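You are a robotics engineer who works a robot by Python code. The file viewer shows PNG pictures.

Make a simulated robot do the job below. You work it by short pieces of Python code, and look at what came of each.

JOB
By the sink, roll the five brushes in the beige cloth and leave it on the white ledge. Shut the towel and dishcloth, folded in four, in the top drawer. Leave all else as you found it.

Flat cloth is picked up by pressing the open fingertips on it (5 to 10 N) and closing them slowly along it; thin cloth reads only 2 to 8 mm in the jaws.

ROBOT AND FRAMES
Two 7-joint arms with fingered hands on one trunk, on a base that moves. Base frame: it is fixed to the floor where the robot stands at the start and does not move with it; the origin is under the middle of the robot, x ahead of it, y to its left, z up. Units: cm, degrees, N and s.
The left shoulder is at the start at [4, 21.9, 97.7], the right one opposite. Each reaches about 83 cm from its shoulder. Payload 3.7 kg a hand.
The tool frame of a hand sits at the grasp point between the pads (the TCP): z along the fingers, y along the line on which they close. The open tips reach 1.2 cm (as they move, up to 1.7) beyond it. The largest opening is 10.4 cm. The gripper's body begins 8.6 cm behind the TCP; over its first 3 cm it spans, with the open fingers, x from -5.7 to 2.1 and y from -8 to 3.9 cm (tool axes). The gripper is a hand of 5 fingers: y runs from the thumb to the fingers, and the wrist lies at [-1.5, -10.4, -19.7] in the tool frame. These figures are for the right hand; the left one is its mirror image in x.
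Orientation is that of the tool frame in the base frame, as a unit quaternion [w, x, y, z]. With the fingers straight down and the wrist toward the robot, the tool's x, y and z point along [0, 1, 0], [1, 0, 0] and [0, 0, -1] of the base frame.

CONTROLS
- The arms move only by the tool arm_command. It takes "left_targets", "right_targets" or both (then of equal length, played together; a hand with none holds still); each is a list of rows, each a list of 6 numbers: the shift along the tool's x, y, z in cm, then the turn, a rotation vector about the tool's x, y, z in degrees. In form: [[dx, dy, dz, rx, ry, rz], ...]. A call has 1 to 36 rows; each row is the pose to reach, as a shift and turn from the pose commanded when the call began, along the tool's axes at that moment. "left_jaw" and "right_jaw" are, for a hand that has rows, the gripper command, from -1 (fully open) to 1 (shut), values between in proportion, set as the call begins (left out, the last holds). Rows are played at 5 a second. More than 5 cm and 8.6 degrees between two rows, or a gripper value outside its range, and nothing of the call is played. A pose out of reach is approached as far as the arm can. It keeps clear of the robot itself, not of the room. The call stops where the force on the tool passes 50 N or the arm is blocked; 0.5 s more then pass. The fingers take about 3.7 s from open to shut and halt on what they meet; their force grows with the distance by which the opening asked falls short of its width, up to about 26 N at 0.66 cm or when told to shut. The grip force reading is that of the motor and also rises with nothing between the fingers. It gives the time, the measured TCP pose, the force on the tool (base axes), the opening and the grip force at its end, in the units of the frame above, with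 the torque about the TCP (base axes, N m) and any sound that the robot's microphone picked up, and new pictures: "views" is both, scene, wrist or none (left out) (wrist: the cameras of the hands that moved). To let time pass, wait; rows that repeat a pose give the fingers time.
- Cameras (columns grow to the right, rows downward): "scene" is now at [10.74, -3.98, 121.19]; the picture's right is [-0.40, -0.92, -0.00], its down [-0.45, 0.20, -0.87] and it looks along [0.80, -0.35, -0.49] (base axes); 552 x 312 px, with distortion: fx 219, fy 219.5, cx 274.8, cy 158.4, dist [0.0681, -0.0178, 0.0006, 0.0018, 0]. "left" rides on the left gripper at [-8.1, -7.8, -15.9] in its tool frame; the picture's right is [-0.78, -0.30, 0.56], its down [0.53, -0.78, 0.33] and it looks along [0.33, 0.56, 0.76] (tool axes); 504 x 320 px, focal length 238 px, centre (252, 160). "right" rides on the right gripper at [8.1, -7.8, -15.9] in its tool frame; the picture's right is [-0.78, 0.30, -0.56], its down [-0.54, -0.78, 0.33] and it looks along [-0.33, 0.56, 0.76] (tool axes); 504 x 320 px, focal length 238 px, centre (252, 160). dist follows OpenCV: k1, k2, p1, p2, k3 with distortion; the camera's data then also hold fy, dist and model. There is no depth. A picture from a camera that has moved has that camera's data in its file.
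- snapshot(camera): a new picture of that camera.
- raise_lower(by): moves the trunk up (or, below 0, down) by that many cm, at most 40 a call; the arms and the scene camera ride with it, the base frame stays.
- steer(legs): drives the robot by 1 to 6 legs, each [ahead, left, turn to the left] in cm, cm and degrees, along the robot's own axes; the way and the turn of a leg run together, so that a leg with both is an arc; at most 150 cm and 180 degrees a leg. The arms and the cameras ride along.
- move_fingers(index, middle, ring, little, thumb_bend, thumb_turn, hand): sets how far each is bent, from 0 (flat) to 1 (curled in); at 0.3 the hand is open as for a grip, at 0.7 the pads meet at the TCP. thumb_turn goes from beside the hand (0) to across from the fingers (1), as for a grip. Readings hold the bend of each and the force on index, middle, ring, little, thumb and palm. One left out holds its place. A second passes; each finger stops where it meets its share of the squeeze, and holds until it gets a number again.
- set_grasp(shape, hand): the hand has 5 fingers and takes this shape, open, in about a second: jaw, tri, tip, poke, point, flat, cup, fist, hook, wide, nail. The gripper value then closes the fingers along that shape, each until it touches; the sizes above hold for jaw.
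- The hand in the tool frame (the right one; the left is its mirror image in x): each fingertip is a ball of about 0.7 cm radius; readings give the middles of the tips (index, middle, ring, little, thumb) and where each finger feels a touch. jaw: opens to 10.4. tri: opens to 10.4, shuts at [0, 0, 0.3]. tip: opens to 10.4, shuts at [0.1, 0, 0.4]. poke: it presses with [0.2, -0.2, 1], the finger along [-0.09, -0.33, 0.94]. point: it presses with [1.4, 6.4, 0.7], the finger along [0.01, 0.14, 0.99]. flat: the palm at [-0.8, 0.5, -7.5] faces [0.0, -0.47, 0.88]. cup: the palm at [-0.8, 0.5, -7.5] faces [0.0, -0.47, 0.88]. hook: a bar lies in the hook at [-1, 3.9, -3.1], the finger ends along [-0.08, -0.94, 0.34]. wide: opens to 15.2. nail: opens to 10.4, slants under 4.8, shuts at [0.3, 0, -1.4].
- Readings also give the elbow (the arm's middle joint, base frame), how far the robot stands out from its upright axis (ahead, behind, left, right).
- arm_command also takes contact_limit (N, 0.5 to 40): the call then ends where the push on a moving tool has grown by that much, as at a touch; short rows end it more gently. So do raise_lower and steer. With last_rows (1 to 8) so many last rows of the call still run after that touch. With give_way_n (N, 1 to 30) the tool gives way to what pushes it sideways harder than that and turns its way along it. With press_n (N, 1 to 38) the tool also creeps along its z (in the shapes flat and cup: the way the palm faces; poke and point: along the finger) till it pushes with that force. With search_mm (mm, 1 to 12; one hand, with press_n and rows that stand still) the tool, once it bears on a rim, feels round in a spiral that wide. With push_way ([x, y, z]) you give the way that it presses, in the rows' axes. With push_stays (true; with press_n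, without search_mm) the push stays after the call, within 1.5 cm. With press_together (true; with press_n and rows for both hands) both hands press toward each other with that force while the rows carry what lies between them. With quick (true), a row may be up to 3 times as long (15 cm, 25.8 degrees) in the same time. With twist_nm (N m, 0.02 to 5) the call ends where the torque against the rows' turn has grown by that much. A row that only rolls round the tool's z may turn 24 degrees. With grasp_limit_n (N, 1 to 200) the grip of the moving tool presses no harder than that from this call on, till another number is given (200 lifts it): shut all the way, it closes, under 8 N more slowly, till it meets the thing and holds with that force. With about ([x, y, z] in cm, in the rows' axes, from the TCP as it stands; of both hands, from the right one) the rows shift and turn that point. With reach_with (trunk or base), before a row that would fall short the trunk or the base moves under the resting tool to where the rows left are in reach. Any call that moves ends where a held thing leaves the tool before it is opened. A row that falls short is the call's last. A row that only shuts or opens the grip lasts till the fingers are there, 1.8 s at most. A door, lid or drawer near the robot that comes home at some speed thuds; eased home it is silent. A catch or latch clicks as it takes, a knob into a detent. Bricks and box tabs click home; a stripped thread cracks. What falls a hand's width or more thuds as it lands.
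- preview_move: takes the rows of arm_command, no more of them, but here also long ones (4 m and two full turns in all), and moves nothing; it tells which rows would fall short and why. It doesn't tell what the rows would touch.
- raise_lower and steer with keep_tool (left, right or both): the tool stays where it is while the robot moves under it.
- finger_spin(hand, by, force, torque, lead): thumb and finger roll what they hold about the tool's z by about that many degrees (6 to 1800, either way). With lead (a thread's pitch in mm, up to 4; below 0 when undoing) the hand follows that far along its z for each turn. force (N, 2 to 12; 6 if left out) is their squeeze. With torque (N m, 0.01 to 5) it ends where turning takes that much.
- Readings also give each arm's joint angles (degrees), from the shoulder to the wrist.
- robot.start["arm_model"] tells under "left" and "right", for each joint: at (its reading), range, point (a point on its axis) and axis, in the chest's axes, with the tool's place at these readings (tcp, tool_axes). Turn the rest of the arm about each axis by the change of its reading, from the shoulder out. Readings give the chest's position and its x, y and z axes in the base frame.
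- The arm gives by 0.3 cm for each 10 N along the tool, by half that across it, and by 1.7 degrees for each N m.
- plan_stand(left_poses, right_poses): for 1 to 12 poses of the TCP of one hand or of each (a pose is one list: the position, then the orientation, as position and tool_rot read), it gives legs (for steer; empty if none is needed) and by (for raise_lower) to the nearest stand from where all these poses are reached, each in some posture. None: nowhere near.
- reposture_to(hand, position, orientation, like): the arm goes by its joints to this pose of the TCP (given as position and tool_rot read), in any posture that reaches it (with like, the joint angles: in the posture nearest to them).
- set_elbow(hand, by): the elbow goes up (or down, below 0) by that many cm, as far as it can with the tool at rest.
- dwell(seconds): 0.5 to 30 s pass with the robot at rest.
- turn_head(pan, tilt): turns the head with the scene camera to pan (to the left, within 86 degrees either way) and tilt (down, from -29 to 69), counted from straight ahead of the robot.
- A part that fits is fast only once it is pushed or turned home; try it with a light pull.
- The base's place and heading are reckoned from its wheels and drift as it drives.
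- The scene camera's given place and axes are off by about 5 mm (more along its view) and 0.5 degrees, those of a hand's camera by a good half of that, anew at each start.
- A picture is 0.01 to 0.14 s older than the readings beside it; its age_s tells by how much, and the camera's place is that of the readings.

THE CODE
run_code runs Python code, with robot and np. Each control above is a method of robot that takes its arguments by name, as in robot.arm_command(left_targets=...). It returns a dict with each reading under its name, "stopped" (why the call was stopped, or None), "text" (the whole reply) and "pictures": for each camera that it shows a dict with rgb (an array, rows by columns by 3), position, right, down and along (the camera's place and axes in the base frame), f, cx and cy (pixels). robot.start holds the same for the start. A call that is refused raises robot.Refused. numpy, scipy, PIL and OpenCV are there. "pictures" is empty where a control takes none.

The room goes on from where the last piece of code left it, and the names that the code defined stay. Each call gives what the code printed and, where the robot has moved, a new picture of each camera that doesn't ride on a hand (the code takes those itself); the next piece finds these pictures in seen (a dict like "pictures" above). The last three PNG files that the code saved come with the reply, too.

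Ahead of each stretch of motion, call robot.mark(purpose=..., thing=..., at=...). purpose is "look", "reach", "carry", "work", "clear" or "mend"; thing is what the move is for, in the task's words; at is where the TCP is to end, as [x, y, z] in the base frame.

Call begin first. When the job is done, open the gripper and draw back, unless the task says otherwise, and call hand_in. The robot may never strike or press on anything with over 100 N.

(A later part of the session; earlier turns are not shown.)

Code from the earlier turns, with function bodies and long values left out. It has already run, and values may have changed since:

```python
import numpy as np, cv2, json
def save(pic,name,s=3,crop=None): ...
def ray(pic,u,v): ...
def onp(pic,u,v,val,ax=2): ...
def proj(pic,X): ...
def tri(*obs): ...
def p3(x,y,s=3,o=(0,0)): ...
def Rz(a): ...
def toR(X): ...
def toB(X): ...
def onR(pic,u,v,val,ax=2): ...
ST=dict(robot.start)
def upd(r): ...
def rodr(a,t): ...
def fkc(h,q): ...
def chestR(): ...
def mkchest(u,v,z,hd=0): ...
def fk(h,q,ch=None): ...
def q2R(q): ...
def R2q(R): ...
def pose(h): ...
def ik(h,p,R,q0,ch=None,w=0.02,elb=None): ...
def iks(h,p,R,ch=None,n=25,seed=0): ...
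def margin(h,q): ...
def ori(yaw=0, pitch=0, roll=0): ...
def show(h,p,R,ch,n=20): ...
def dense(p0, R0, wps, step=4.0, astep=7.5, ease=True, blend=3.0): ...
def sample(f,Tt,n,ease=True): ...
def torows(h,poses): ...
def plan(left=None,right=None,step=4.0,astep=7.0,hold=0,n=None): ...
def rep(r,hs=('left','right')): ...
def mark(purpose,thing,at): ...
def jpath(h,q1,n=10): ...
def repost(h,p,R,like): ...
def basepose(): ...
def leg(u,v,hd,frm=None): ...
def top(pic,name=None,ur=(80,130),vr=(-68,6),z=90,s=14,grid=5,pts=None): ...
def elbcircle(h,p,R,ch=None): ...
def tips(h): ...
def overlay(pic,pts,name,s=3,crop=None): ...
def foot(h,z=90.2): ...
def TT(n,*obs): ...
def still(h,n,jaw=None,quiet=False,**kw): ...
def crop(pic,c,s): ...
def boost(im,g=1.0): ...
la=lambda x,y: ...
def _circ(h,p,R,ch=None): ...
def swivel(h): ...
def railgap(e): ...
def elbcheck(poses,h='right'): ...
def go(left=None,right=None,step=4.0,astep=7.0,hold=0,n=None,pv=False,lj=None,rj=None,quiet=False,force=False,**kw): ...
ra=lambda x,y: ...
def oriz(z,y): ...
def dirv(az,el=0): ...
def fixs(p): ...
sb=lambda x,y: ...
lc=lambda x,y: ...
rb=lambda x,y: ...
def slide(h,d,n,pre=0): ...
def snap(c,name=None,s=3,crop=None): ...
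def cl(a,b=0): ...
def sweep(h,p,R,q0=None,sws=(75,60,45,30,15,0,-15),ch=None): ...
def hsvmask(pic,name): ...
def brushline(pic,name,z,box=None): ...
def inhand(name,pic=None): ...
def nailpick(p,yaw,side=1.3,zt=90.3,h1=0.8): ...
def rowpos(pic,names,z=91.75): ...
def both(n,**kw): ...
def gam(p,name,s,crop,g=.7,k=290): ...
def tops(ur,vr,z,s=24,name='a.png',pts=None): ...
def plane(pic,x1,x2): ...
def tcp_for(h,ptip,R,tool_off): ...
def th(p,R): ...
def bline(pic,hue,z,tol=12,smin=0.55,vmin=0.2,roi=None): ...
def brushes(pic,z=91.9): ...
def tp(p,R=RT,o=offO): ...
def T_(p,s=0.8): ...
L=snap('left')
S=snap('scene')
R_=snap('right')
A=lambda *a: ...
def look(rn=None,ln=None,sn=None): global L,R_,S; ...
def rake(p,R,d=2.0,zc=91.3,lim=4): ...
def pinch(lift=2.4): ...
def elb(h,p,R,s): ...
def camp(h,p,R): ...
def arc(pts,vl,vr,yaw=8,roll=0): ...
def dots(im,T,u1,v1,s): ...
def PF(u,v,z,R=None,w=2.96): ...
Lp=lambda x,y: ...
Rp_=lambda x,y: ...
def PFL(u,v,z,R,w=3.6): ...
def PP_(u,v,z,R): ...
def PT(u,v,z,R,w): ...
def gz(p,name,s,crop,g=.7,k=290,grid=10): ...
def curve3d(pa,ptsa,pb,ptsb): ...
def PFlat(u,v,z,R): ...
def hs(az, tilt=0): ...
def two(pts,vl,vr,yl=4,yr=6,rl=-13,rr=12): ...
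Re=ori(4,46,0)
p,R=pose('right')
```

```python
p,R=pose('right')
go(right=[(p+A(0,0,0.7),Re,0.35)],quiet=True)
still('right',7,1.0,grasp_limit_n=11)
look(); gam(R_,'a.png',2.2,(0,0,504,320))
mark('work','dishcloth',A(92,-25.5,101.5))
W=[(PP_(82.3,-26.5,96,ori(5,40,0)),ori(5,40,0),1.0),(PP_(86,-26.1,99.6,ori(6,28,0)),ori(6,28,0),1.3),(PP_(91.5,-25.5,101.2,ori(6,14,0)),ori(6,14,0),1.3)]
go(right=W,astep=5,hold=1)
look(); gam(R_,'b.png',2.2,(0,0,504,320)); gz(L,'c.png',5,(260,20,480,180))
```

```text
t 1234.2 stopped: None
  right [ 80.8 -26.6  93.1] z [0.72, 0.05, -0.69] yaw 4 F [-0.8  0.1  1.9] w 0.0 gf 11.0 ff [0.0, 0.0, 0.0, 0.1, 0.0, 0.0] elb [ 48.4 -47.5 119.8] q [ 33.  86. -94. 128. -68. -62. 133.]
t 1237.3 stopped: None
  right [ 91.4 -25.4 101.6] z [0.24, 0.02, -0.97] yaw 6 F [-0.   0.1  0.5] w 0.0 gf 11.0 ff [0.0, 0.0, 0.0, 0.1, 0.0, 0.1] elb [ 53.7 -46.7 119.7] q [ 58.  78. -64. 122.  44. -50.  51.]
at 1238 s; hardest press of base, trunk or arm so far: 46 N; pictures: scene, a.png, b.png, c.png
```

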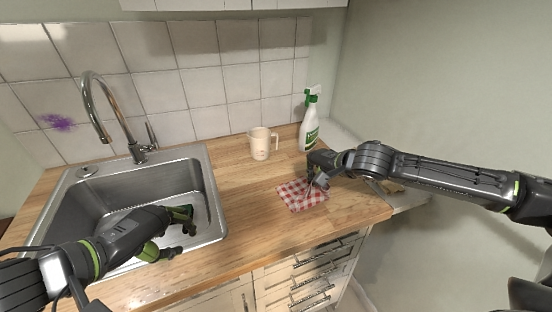

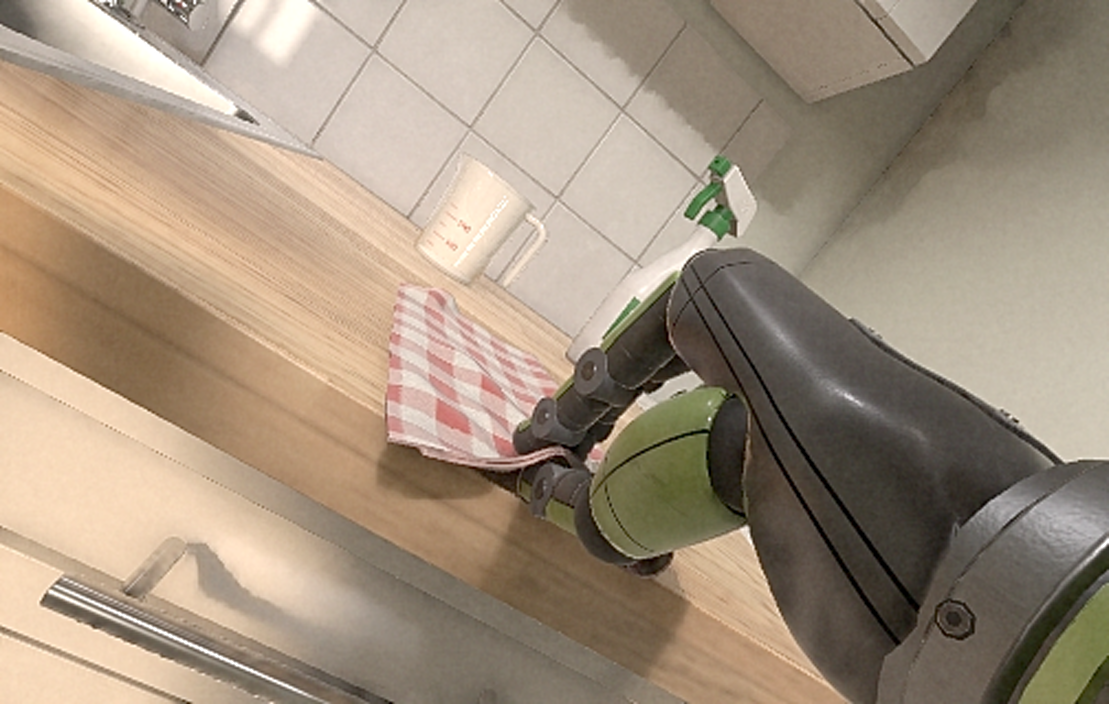

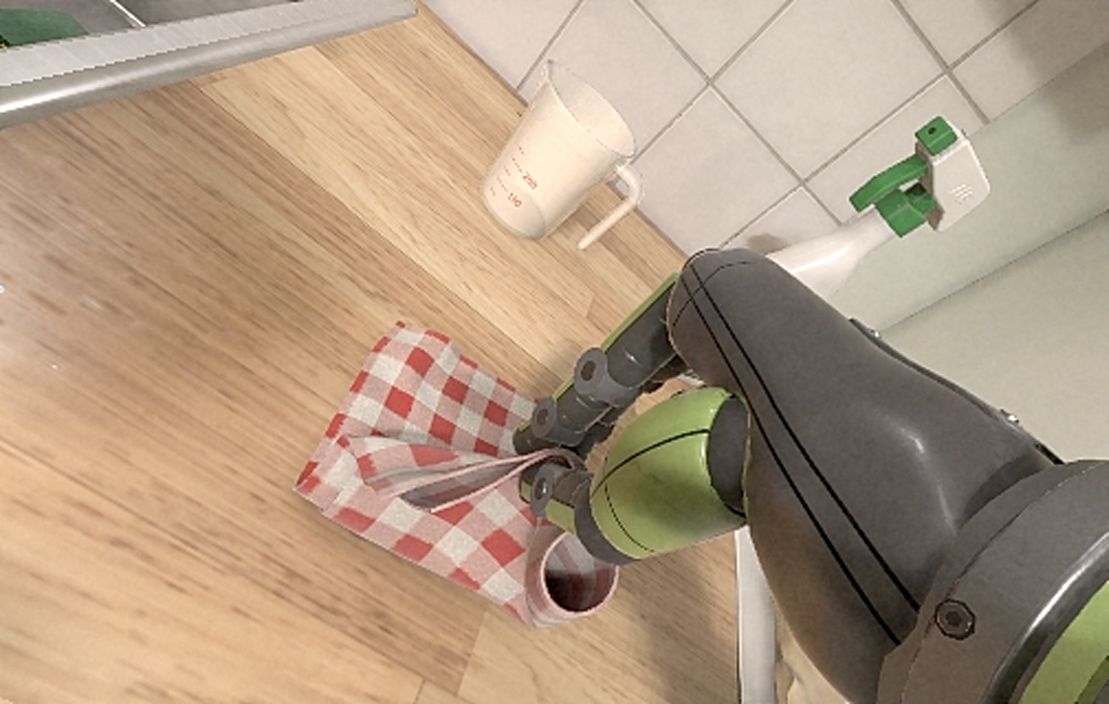

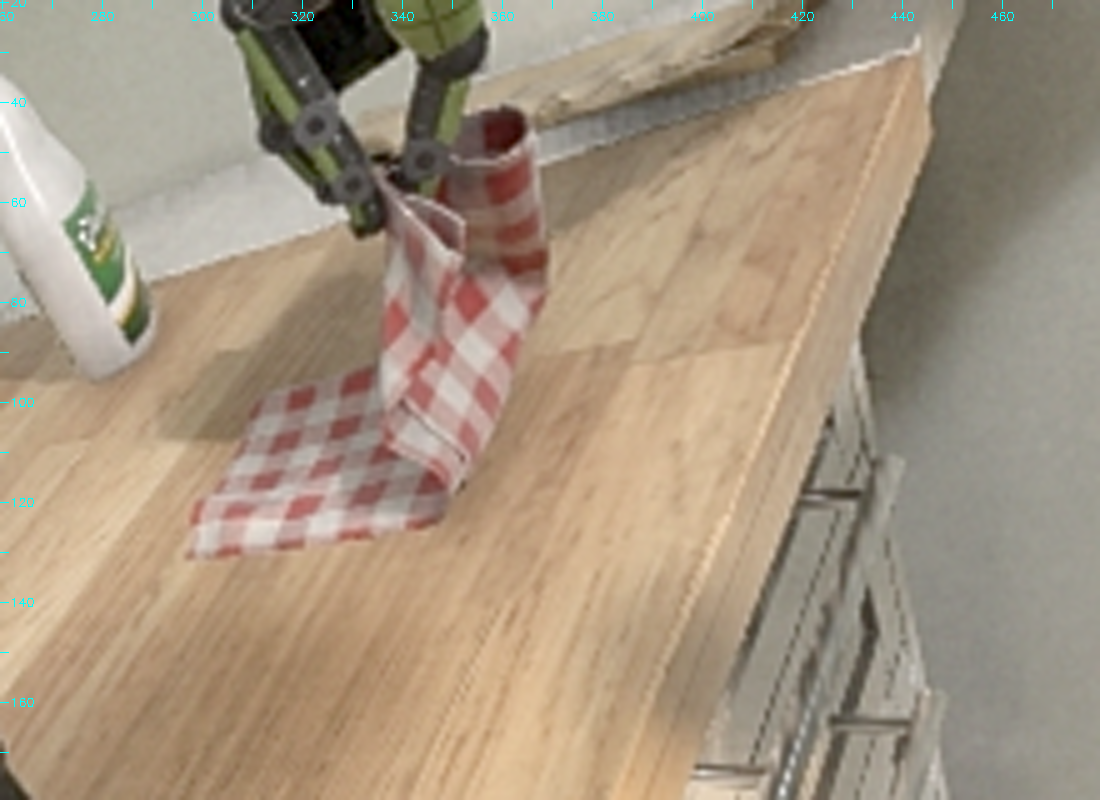

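```python
print(onR(R_,400/2.2,323/2.2,91.2),onR(R_,530/2.2,400/2.2,91.3),onR(L,297,131,91.2),onR(L,311,100,91.4))
W=[(PP_(96,-25.0,100,ori(6,0,0)),ori(6,0,0),1.3),(PP_(99.3,-24.6,96.8,ori(6,-14,0)),ori(6,-14,0),1.1),(PP_(100.7,-24.45,93.6,ori(6,-26,0)),ori(6,-26,0),0.8)]
go(right=W,pv=True)
go(right=W,astep=4,hold=1)
look(); gam(R_,'b.png',2.2,(0,0,504,320)); gz(L,'c.png',5,(230,20,450,180)); gz(S,'a.png',8,(230,130,370,240),g=.9,k=265)
```

```text
[101.7 -18.6  91.2] [103.1 -28.3  91.3] [101.4 -18.2  91.2] [103.5 -29.9  91.4]
swivel, rail gap now, with drift: (88, np.float64(10.3), np.float64(10.3))
14 rows: every row is in reach
t 1241.0 stopped: None
  right [100.8 -24.4  93.9] z [-0.43, -0.04, -0.9] yaw 6 F [ 0.  -0.7 -0.6] w 0.0 gf 11.4 ff [0.0, 0.0, 0.2, 0.1, 0.1, 0.0] elb [ 71.6 -34.2 116.7] q [ 74.  38. -72.  60.  72. -79.  14.]
at 1241 s; hardest press of base, trunk or arm so far: 46 N; pictures: scene, b.png, c.png, a.png
```

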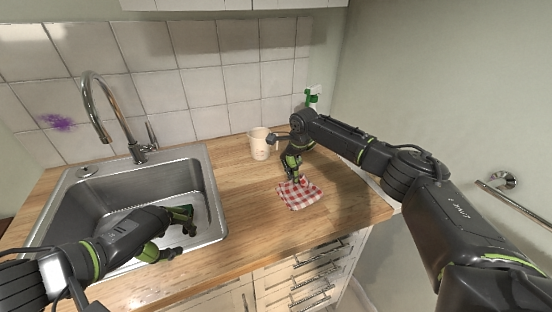

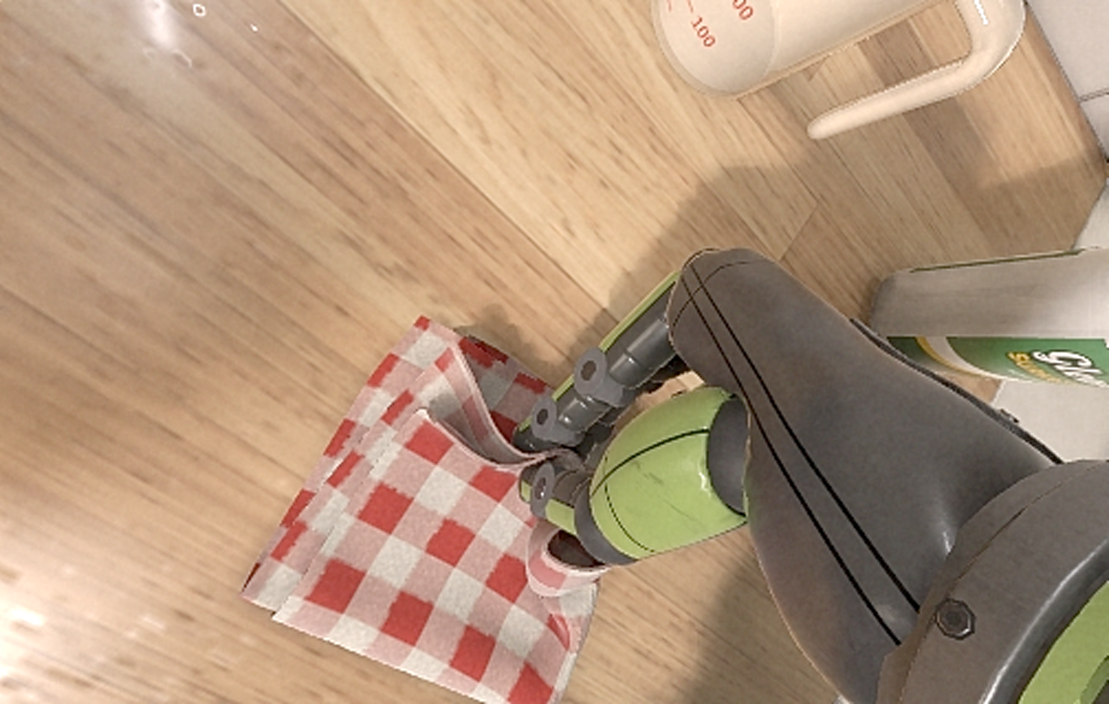

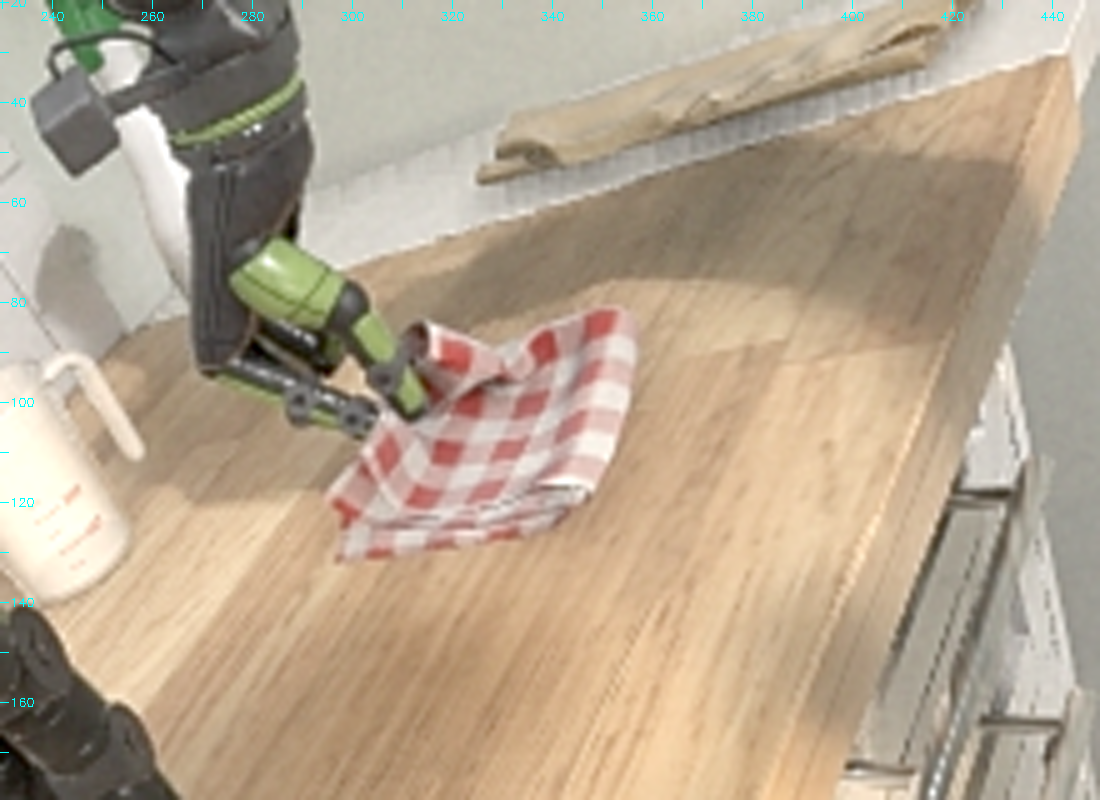

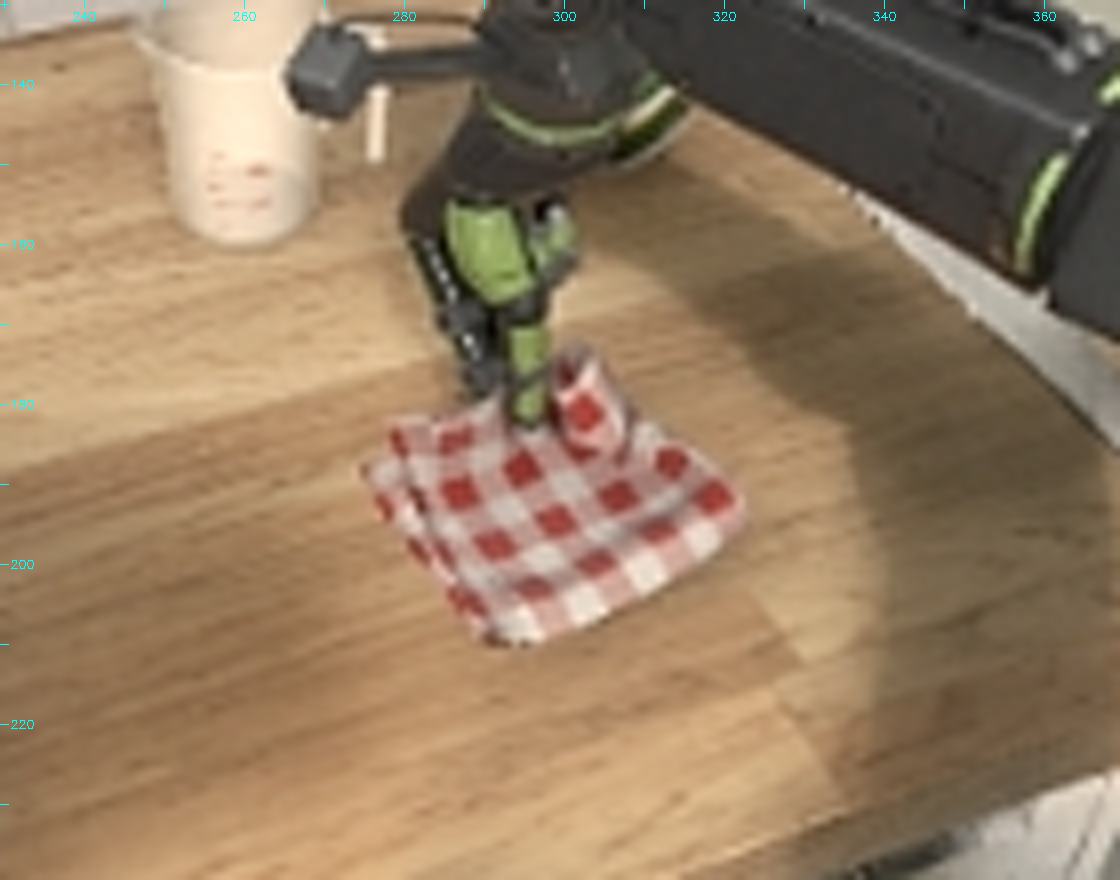

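```python
Rq=ori(6,-24,0)
mark('clear','dishcloth',A(104,-25,98))
go(right=[(A(101.9,-24.5,93.7),Rq,0.3)],rj=0.55,quiet=True)
go(right=[(A(104.6,-24.8,93.7),Rq,0.6),(A(105.5,-25.5,96.5),ori(4,-12,0),1.0),(A(101,-27,101),ori(0,5,0),1.4)],astep=4,hold=1)
look(); gam(R_,'b.png',2.2,(0,0,504,320)); gz(L,'c.png',5,(230,20,450,180)); tops((84,110),(-38,-12),91.5,s=20,name='a.png')
```

```text
t 1245.7 stopped: None
  right [100.9 -27.  101. ] z [0.09, -0.01, -1.0] yaw 0 F [-0.1  0.3  0.2] w 2.46 gf 0.2 ff [0.1, 0.0, 0.0, 0.0, 0.0, 0.1] elb [ 62.9 -42.7 118. ] q [ 70.  60. -69.  96.  55. -60.  39.]
at 1246 s; hardest press of base, trunk or arm so far: 46 N; pictures: scene, b.png, c.png, a.png
```

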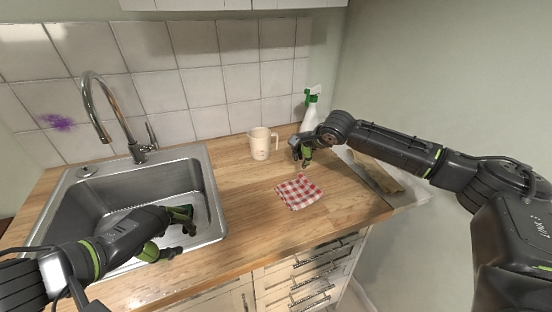

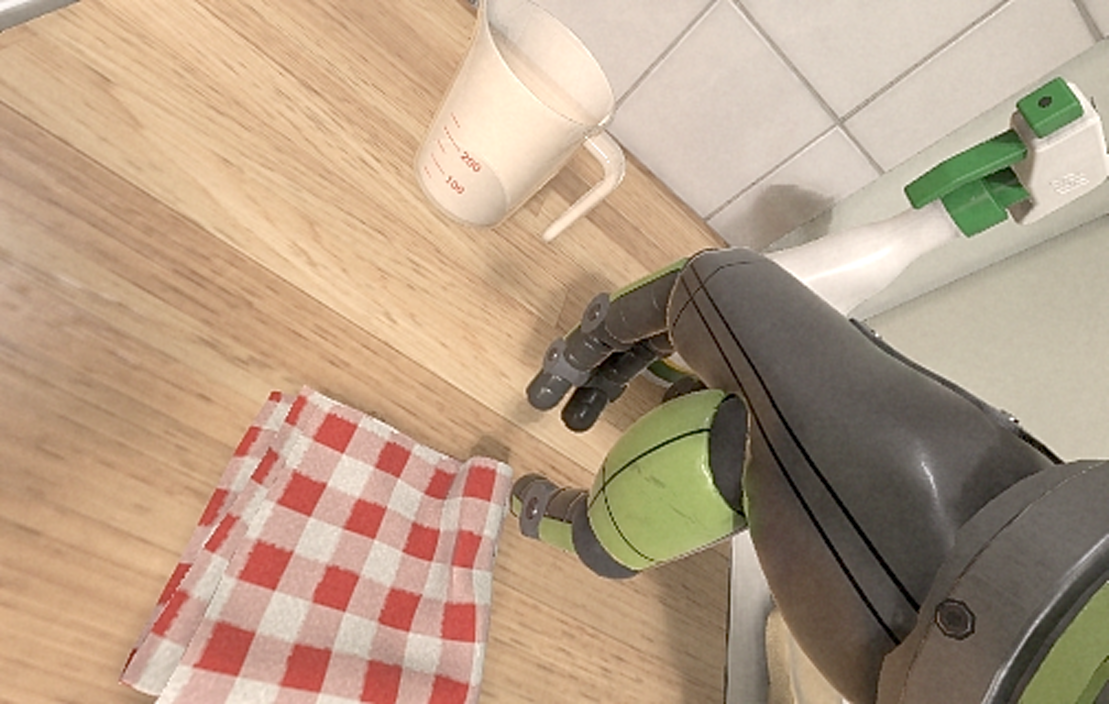

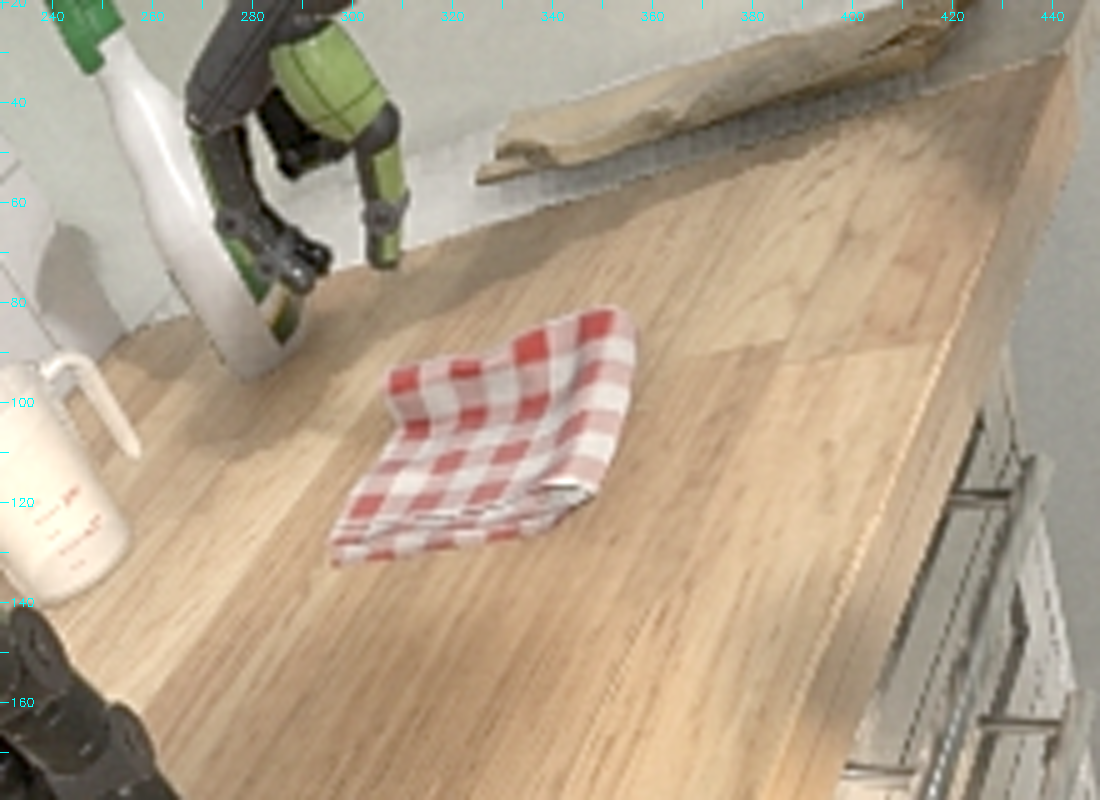

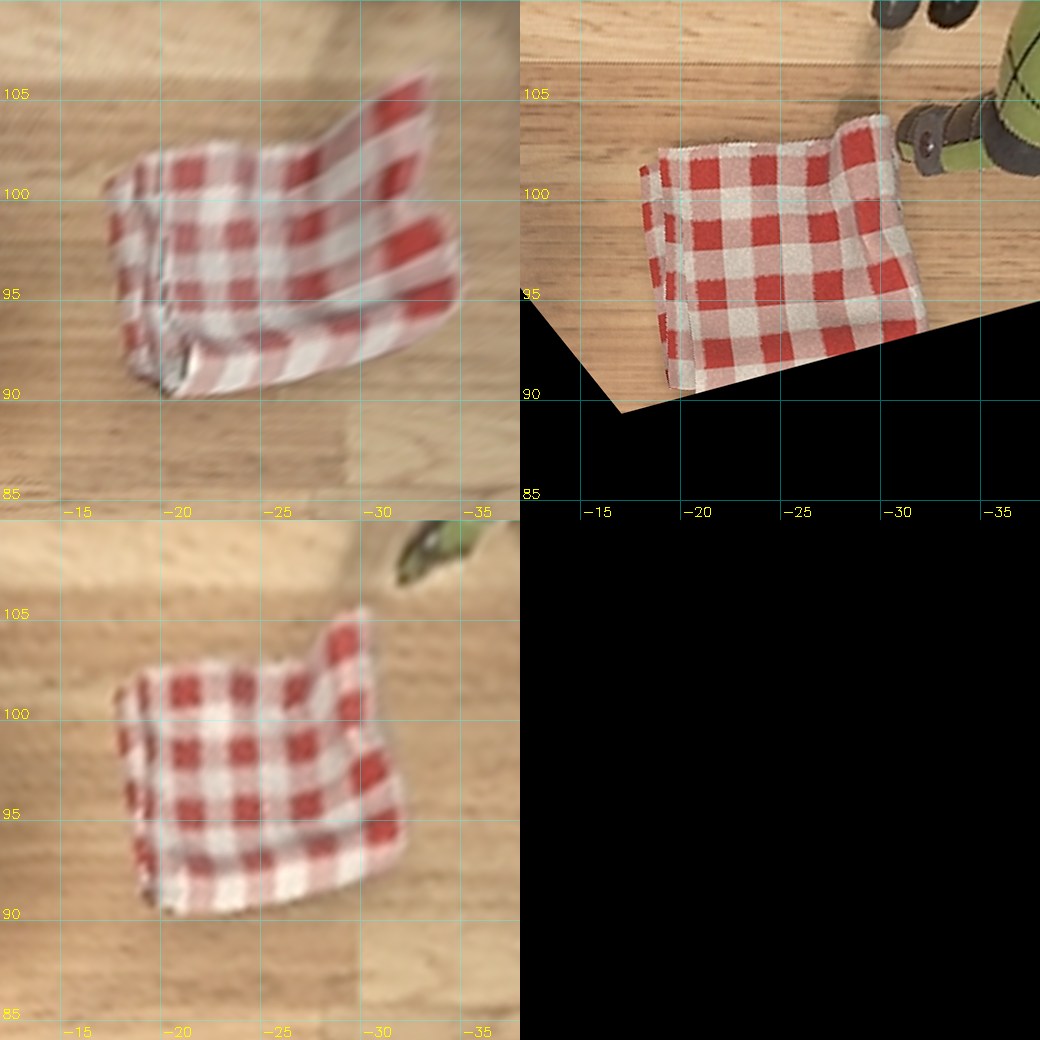

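```python
import time, inspect
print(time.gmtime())
look()
print(basepose(), pose('right'), pose('left'))
gam(S,'a.png',2.5,None)
tops((78,122),(-66,8),91.5,12,'b.png')
gam(R_,'c.png',2,None)
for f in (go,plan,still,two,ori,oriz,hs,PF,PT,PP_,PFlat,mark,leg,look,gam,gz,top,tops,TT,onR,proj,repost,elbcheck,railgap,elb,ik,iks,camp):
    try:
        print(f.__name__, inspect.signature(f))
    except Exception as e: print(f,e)
```

```text
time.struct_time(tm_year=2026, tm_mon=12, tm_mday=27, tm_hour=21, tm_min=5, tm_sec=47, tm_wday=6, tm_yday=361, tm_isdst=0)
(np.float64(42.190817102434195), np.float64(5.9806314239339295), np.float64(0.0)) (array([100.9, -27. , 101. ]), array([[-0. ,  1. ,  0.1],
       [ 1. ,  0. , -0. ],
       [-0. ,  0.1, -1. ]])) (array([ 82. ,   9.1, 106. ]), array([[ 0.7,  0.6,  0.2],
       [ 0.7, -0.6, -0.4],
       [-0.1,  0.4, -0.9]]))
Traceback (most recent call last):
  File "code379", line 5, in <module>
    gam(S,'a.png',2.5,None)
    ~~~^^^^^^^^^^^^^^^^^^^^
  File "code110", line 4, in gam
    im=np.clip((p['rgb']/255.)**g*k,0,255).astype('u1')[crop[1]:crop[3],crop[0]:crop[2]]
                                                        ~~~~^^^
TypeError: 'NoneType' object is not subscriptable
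at 1246 s; hardest press of base, trunk or arm so far: 46 N; pictures: none, as the robot has not moved
```

```python
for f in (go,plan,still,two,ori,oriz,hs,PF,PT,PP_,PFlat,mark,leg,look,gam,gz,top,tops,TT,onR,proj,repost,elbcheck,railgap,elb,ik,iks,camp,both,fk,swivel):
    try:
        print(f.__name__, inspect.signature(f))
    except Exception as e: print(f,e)
gam(S,'a.png',2.5)
tops((78,122),(-66,8),91.5,12,'b.png')
gam(R_,'c.png',2)
```

```text
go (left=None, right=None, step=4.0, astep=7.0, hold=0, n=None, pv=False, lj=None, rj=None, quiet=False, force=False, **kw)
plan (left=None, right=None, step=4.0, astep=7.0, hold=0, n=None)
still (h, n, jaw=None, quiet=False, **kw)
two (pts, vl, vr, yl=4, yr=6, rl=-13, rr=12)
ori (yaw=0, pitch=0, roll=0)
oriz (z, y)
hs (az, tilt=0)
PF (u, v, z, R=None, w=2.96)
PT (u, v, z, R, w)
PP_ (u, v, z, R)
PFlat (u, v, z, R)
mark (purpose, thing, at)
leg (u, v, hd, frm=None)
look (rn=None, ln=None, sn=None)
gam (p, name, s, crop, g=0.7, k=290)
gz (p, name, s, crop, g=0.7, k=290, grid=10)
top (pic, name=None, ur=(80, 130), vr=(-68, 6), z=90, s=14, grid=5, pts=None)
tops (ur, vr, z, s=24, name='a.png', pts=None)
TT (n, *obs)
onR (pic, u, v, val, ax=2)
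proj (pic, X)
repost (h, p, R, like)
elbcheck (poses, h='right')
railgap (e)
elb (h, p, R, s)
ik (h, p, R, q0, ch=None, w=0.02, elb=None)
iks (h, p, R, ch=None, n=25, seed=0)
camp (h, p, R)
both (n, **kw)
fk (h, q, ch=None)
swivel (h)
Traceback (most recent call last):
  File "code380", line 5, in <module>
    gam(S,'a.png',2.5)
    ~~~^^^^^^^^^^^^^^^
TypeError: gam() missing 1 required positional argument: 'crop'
at 1246 s; hardest press of base, trunk or arm so far: 46 N; pictures: none, as the robot has not moved
```

```python
gam(S,'a.png',2.5,(0,0,552,312))
tops((78,122),(-66,8),91.5,12,'b.png')
gam(R_,'c.png',2,(0,0,504,320))
```

```text
at 1246 s; hardest press of base, trunk or arm so far: 46 N; pictures: a.png, b.png, c.png
```

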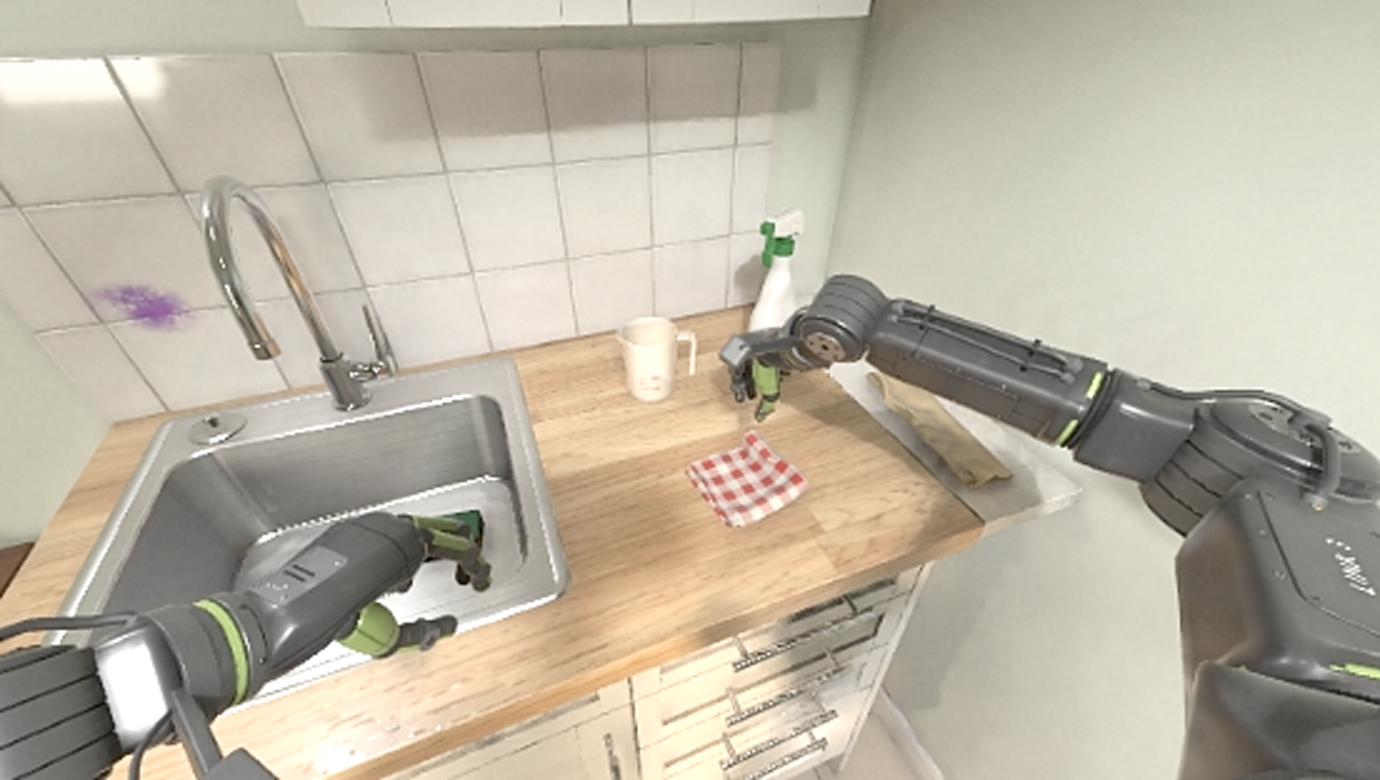

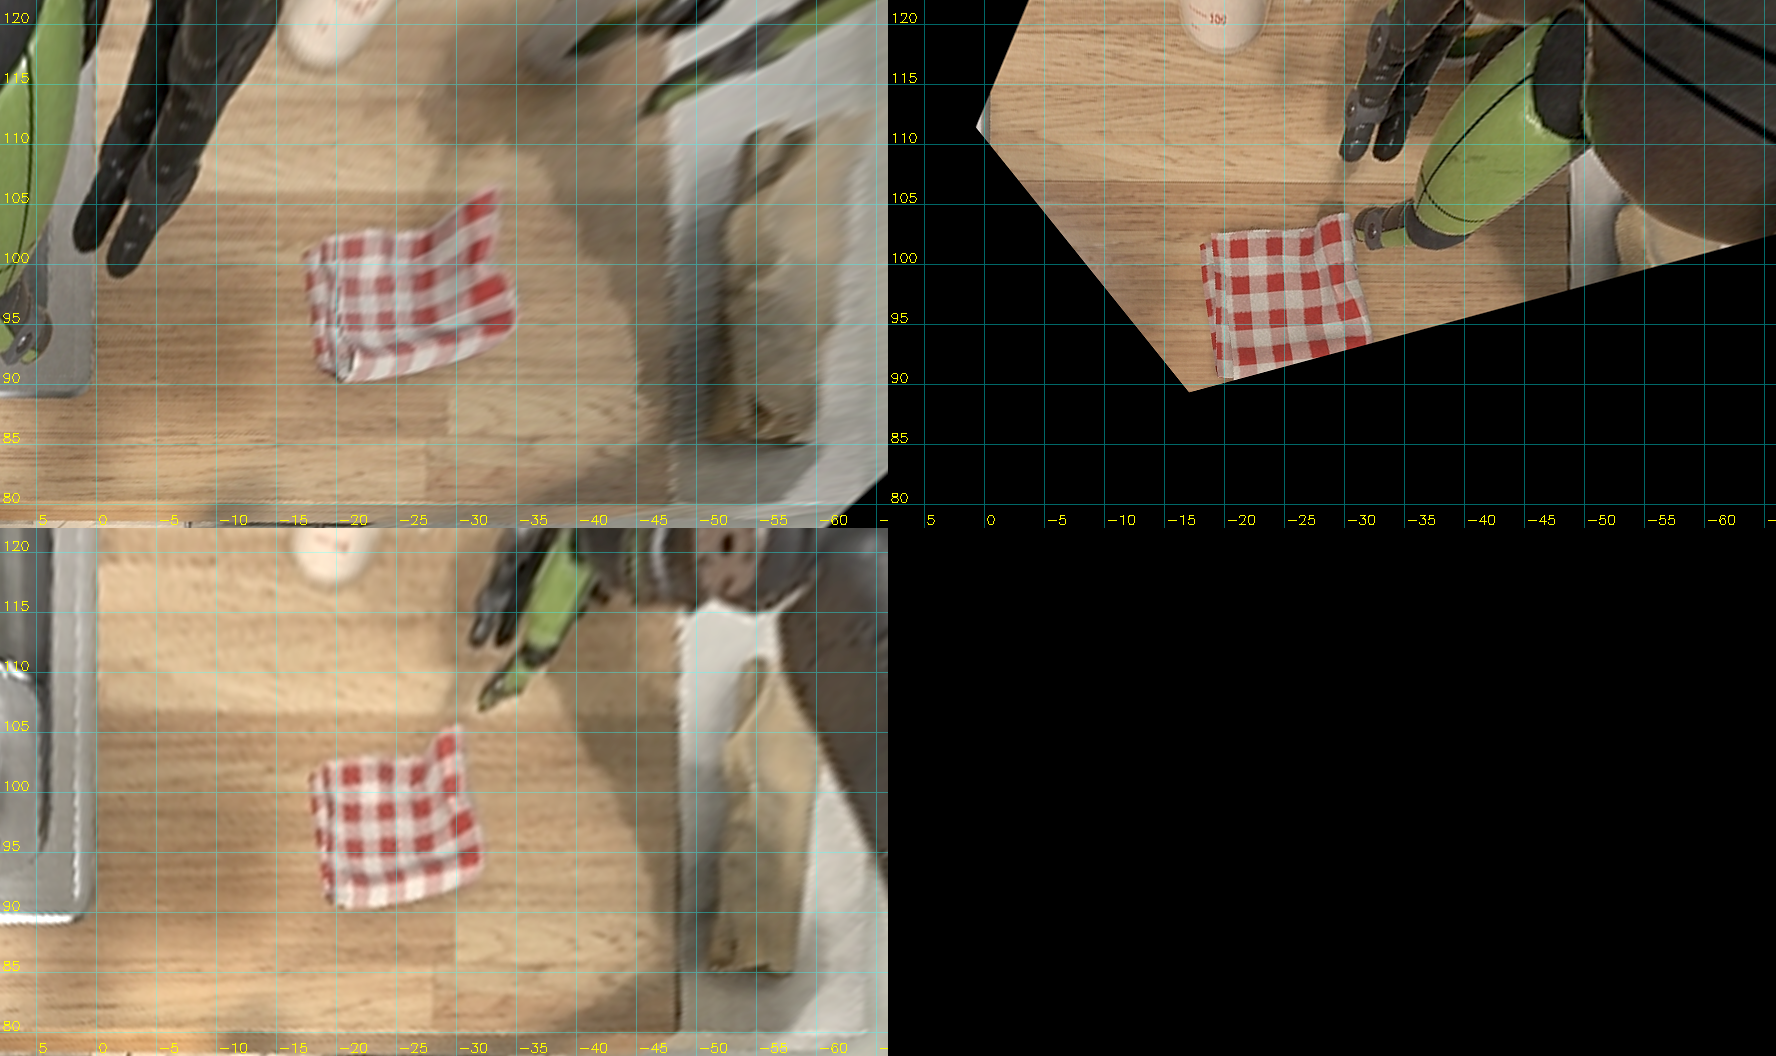

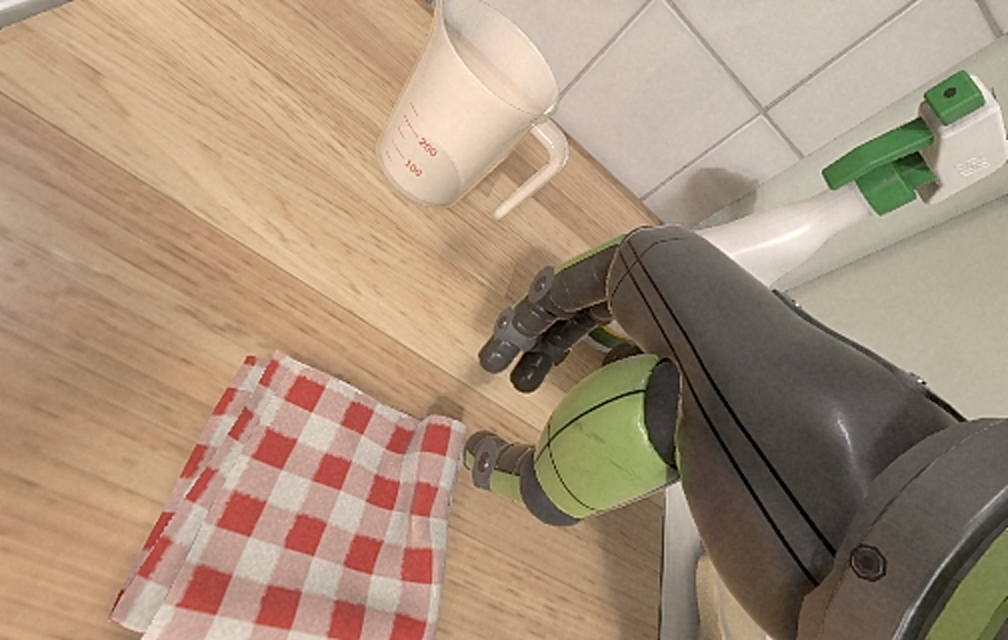

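```python
p,R=pose('right'); print(np.round((np.array(tips('right'))-p)@R,1))
print(ST['text'] if 'text' in ST else ST.keys())
R1=ori(8,0)
mark('reach','dishcloth',A(97.9,-29.0,92.8))
go(right=[(A(98.1,-29.0,96.0),R1,2.0)],rj=-0.1,hold=1)
print(np.round(tips('right'),1))
look(); gam(R_,'a.png',2,(0,0,504,320)); gam(S,'b.png',6,(250,130,370,230))
```

```text
[[ 0.9  1.9  0.4]
 [-0.9  1.9  0.4]
 [-2.5 -0.7 -5.6]
 [-3.6 -0.8 -6.2]
 [-0.  -2.1  0.3]]
time_s: 1245.7
left_position: [82.39, -3.45, 106.0]
left_tool_rot: [0.226, 0.93, 0.289, 0.002]
left_ft_force: [-1.9, 0.8, -0.2]
left_wrist_torque: [-0.1, -0.16, 0.2]
left_grip_width: 2.04
left_gripper_force: 0.1
left_shape: tri
left_bend: [0.62, 0.62, 0.95, 0.96, 0.62, 1.0]
left_finger forces: [0.0, 0.0, 0.1, 0.0, 0.0, 0.1]
left_fingertips: [[-0.84, 1.78, 0.46], [0.9, 1.75, 0.41], [2.47, -0.66, -5.51], [3.62, -0.8, -6.26], [0.04, -1.81, 0.36]]
left_joint angles: [79.5, 56.3, -88.3, 136.5, 38.6, -38.0, 57.7]
left_elbow: [72.6, 42.61, 119.91]
right_position: [95.65, -41.98, 101.02]
right_tool_rot: [0.037, 0.757, 0.652, 0.028]
right_ft_force: [-0.1, 0.3, 0.2]
right_wrist_torque: [-0.04, -0.01, -0.02]
right_grip_width: 2.46
right_gripper_force: 0.2
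right_shape: tri
right_bend: [0.61, 0.61, 0.95, 0.96, 0.6, 1.0]
right_finger forces: [0.1, 0.0, 0.0, 0.0, 0.0, 0.1]
right_fingertips: [[0.9, 1.86, 0.39], [-0.89, 1.91, 0.38], [-2.5, -0.69, -5.57], [-3.56, -0.79, -6.21], [-0.02, -2.07, 0.32]]
right_joint angles: [69.8, 60.3, -68.8, 95.6, 55.1, -59.7, 38.9]
right_elbow: [55.7, -51.69, 118.0]
right joints allow a turn about the tool's z of: [150.0, -110.0]
trunk travel left (down, up): [-47.0, 0.1]
robot x, y, heading: [42.61, -0.47, -8.7]
stands out: [64.0, 29.0, 53.0, 56.0]
chest position: [43.03, -0.7, 123.23]
chest axes: [[0.9885, -0.1513, -0.0021], [0.1513, 0.9885, 0.0007], [0.0019, -0.001, 1.0]]
head pan, tilt: [-21.9, 37.9]
hardest press of base, trunk or arm so far: 46 N
stops so far: 3, the hardest at 85 N
t 1247.2 stopped: None
  right [ 98.1 -29.   96. ] z [-0.01, 0.0, -1.0] yaw 8 F [ 0.2 -0.1  0.2] w 5.64 gf 0.0 ff [0.1, 0.0, 0.0, 0.0, 0.0, 0.0] elb [ 61.  -43.6 117.3] q [ 65.  64. -70.  93.  65. -54.  24.]
[[101.6 -27.6  95.5]
 [101.8 -29.3  95.5]
 [ 97.9 -31.6 101.5]
 [ 97.9 -32.7 102.2]
 [ 94.5 -29.5  95.7]]
at 1247 s; hardest press of base, trunk or arm so far: 46 N; pictures: scene, a.png, b.png
```

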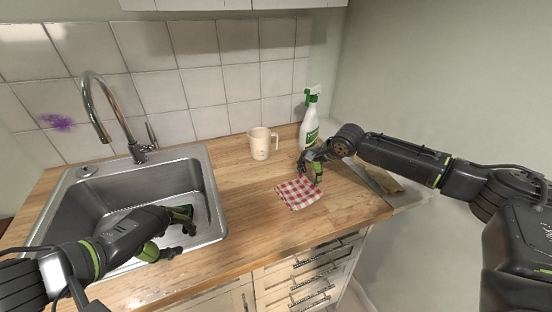

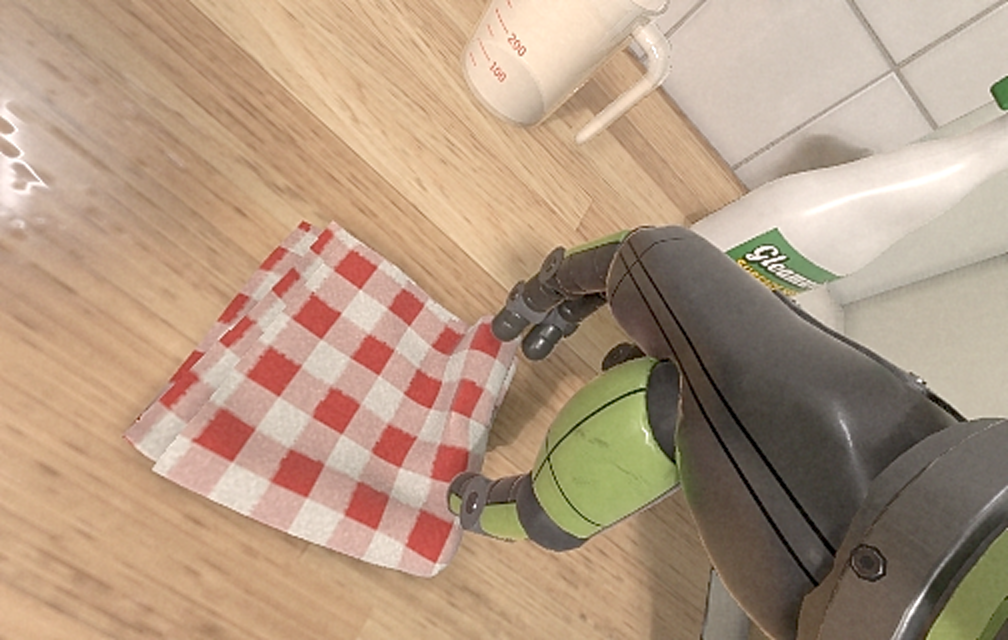

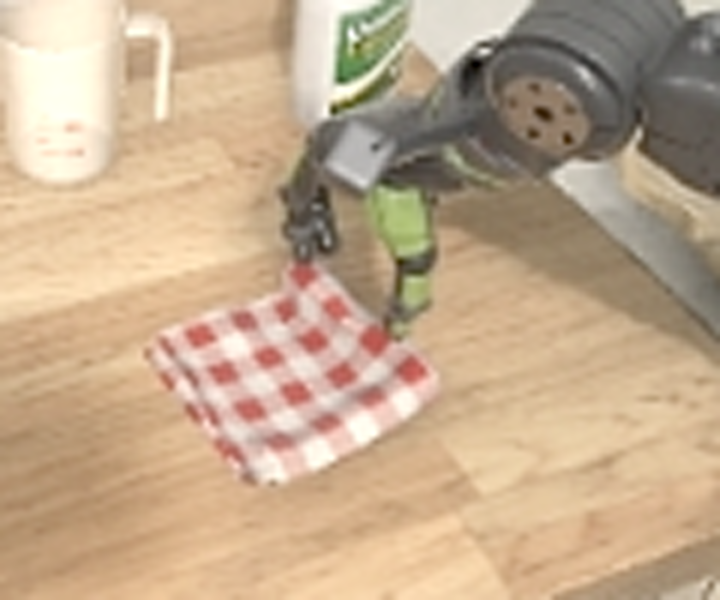

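```python
gz(R_,'a.png',8,(190,130,300,230)); gz(S,'b.png',14,(270,160,330,215)); tops((86,108),(-38,-14),91.6,24,'c.png')
```

```text
at 1247 s; hardest press of base, trunk or arm so far: 46 N; pictures: a.png, b.png, c.png
```

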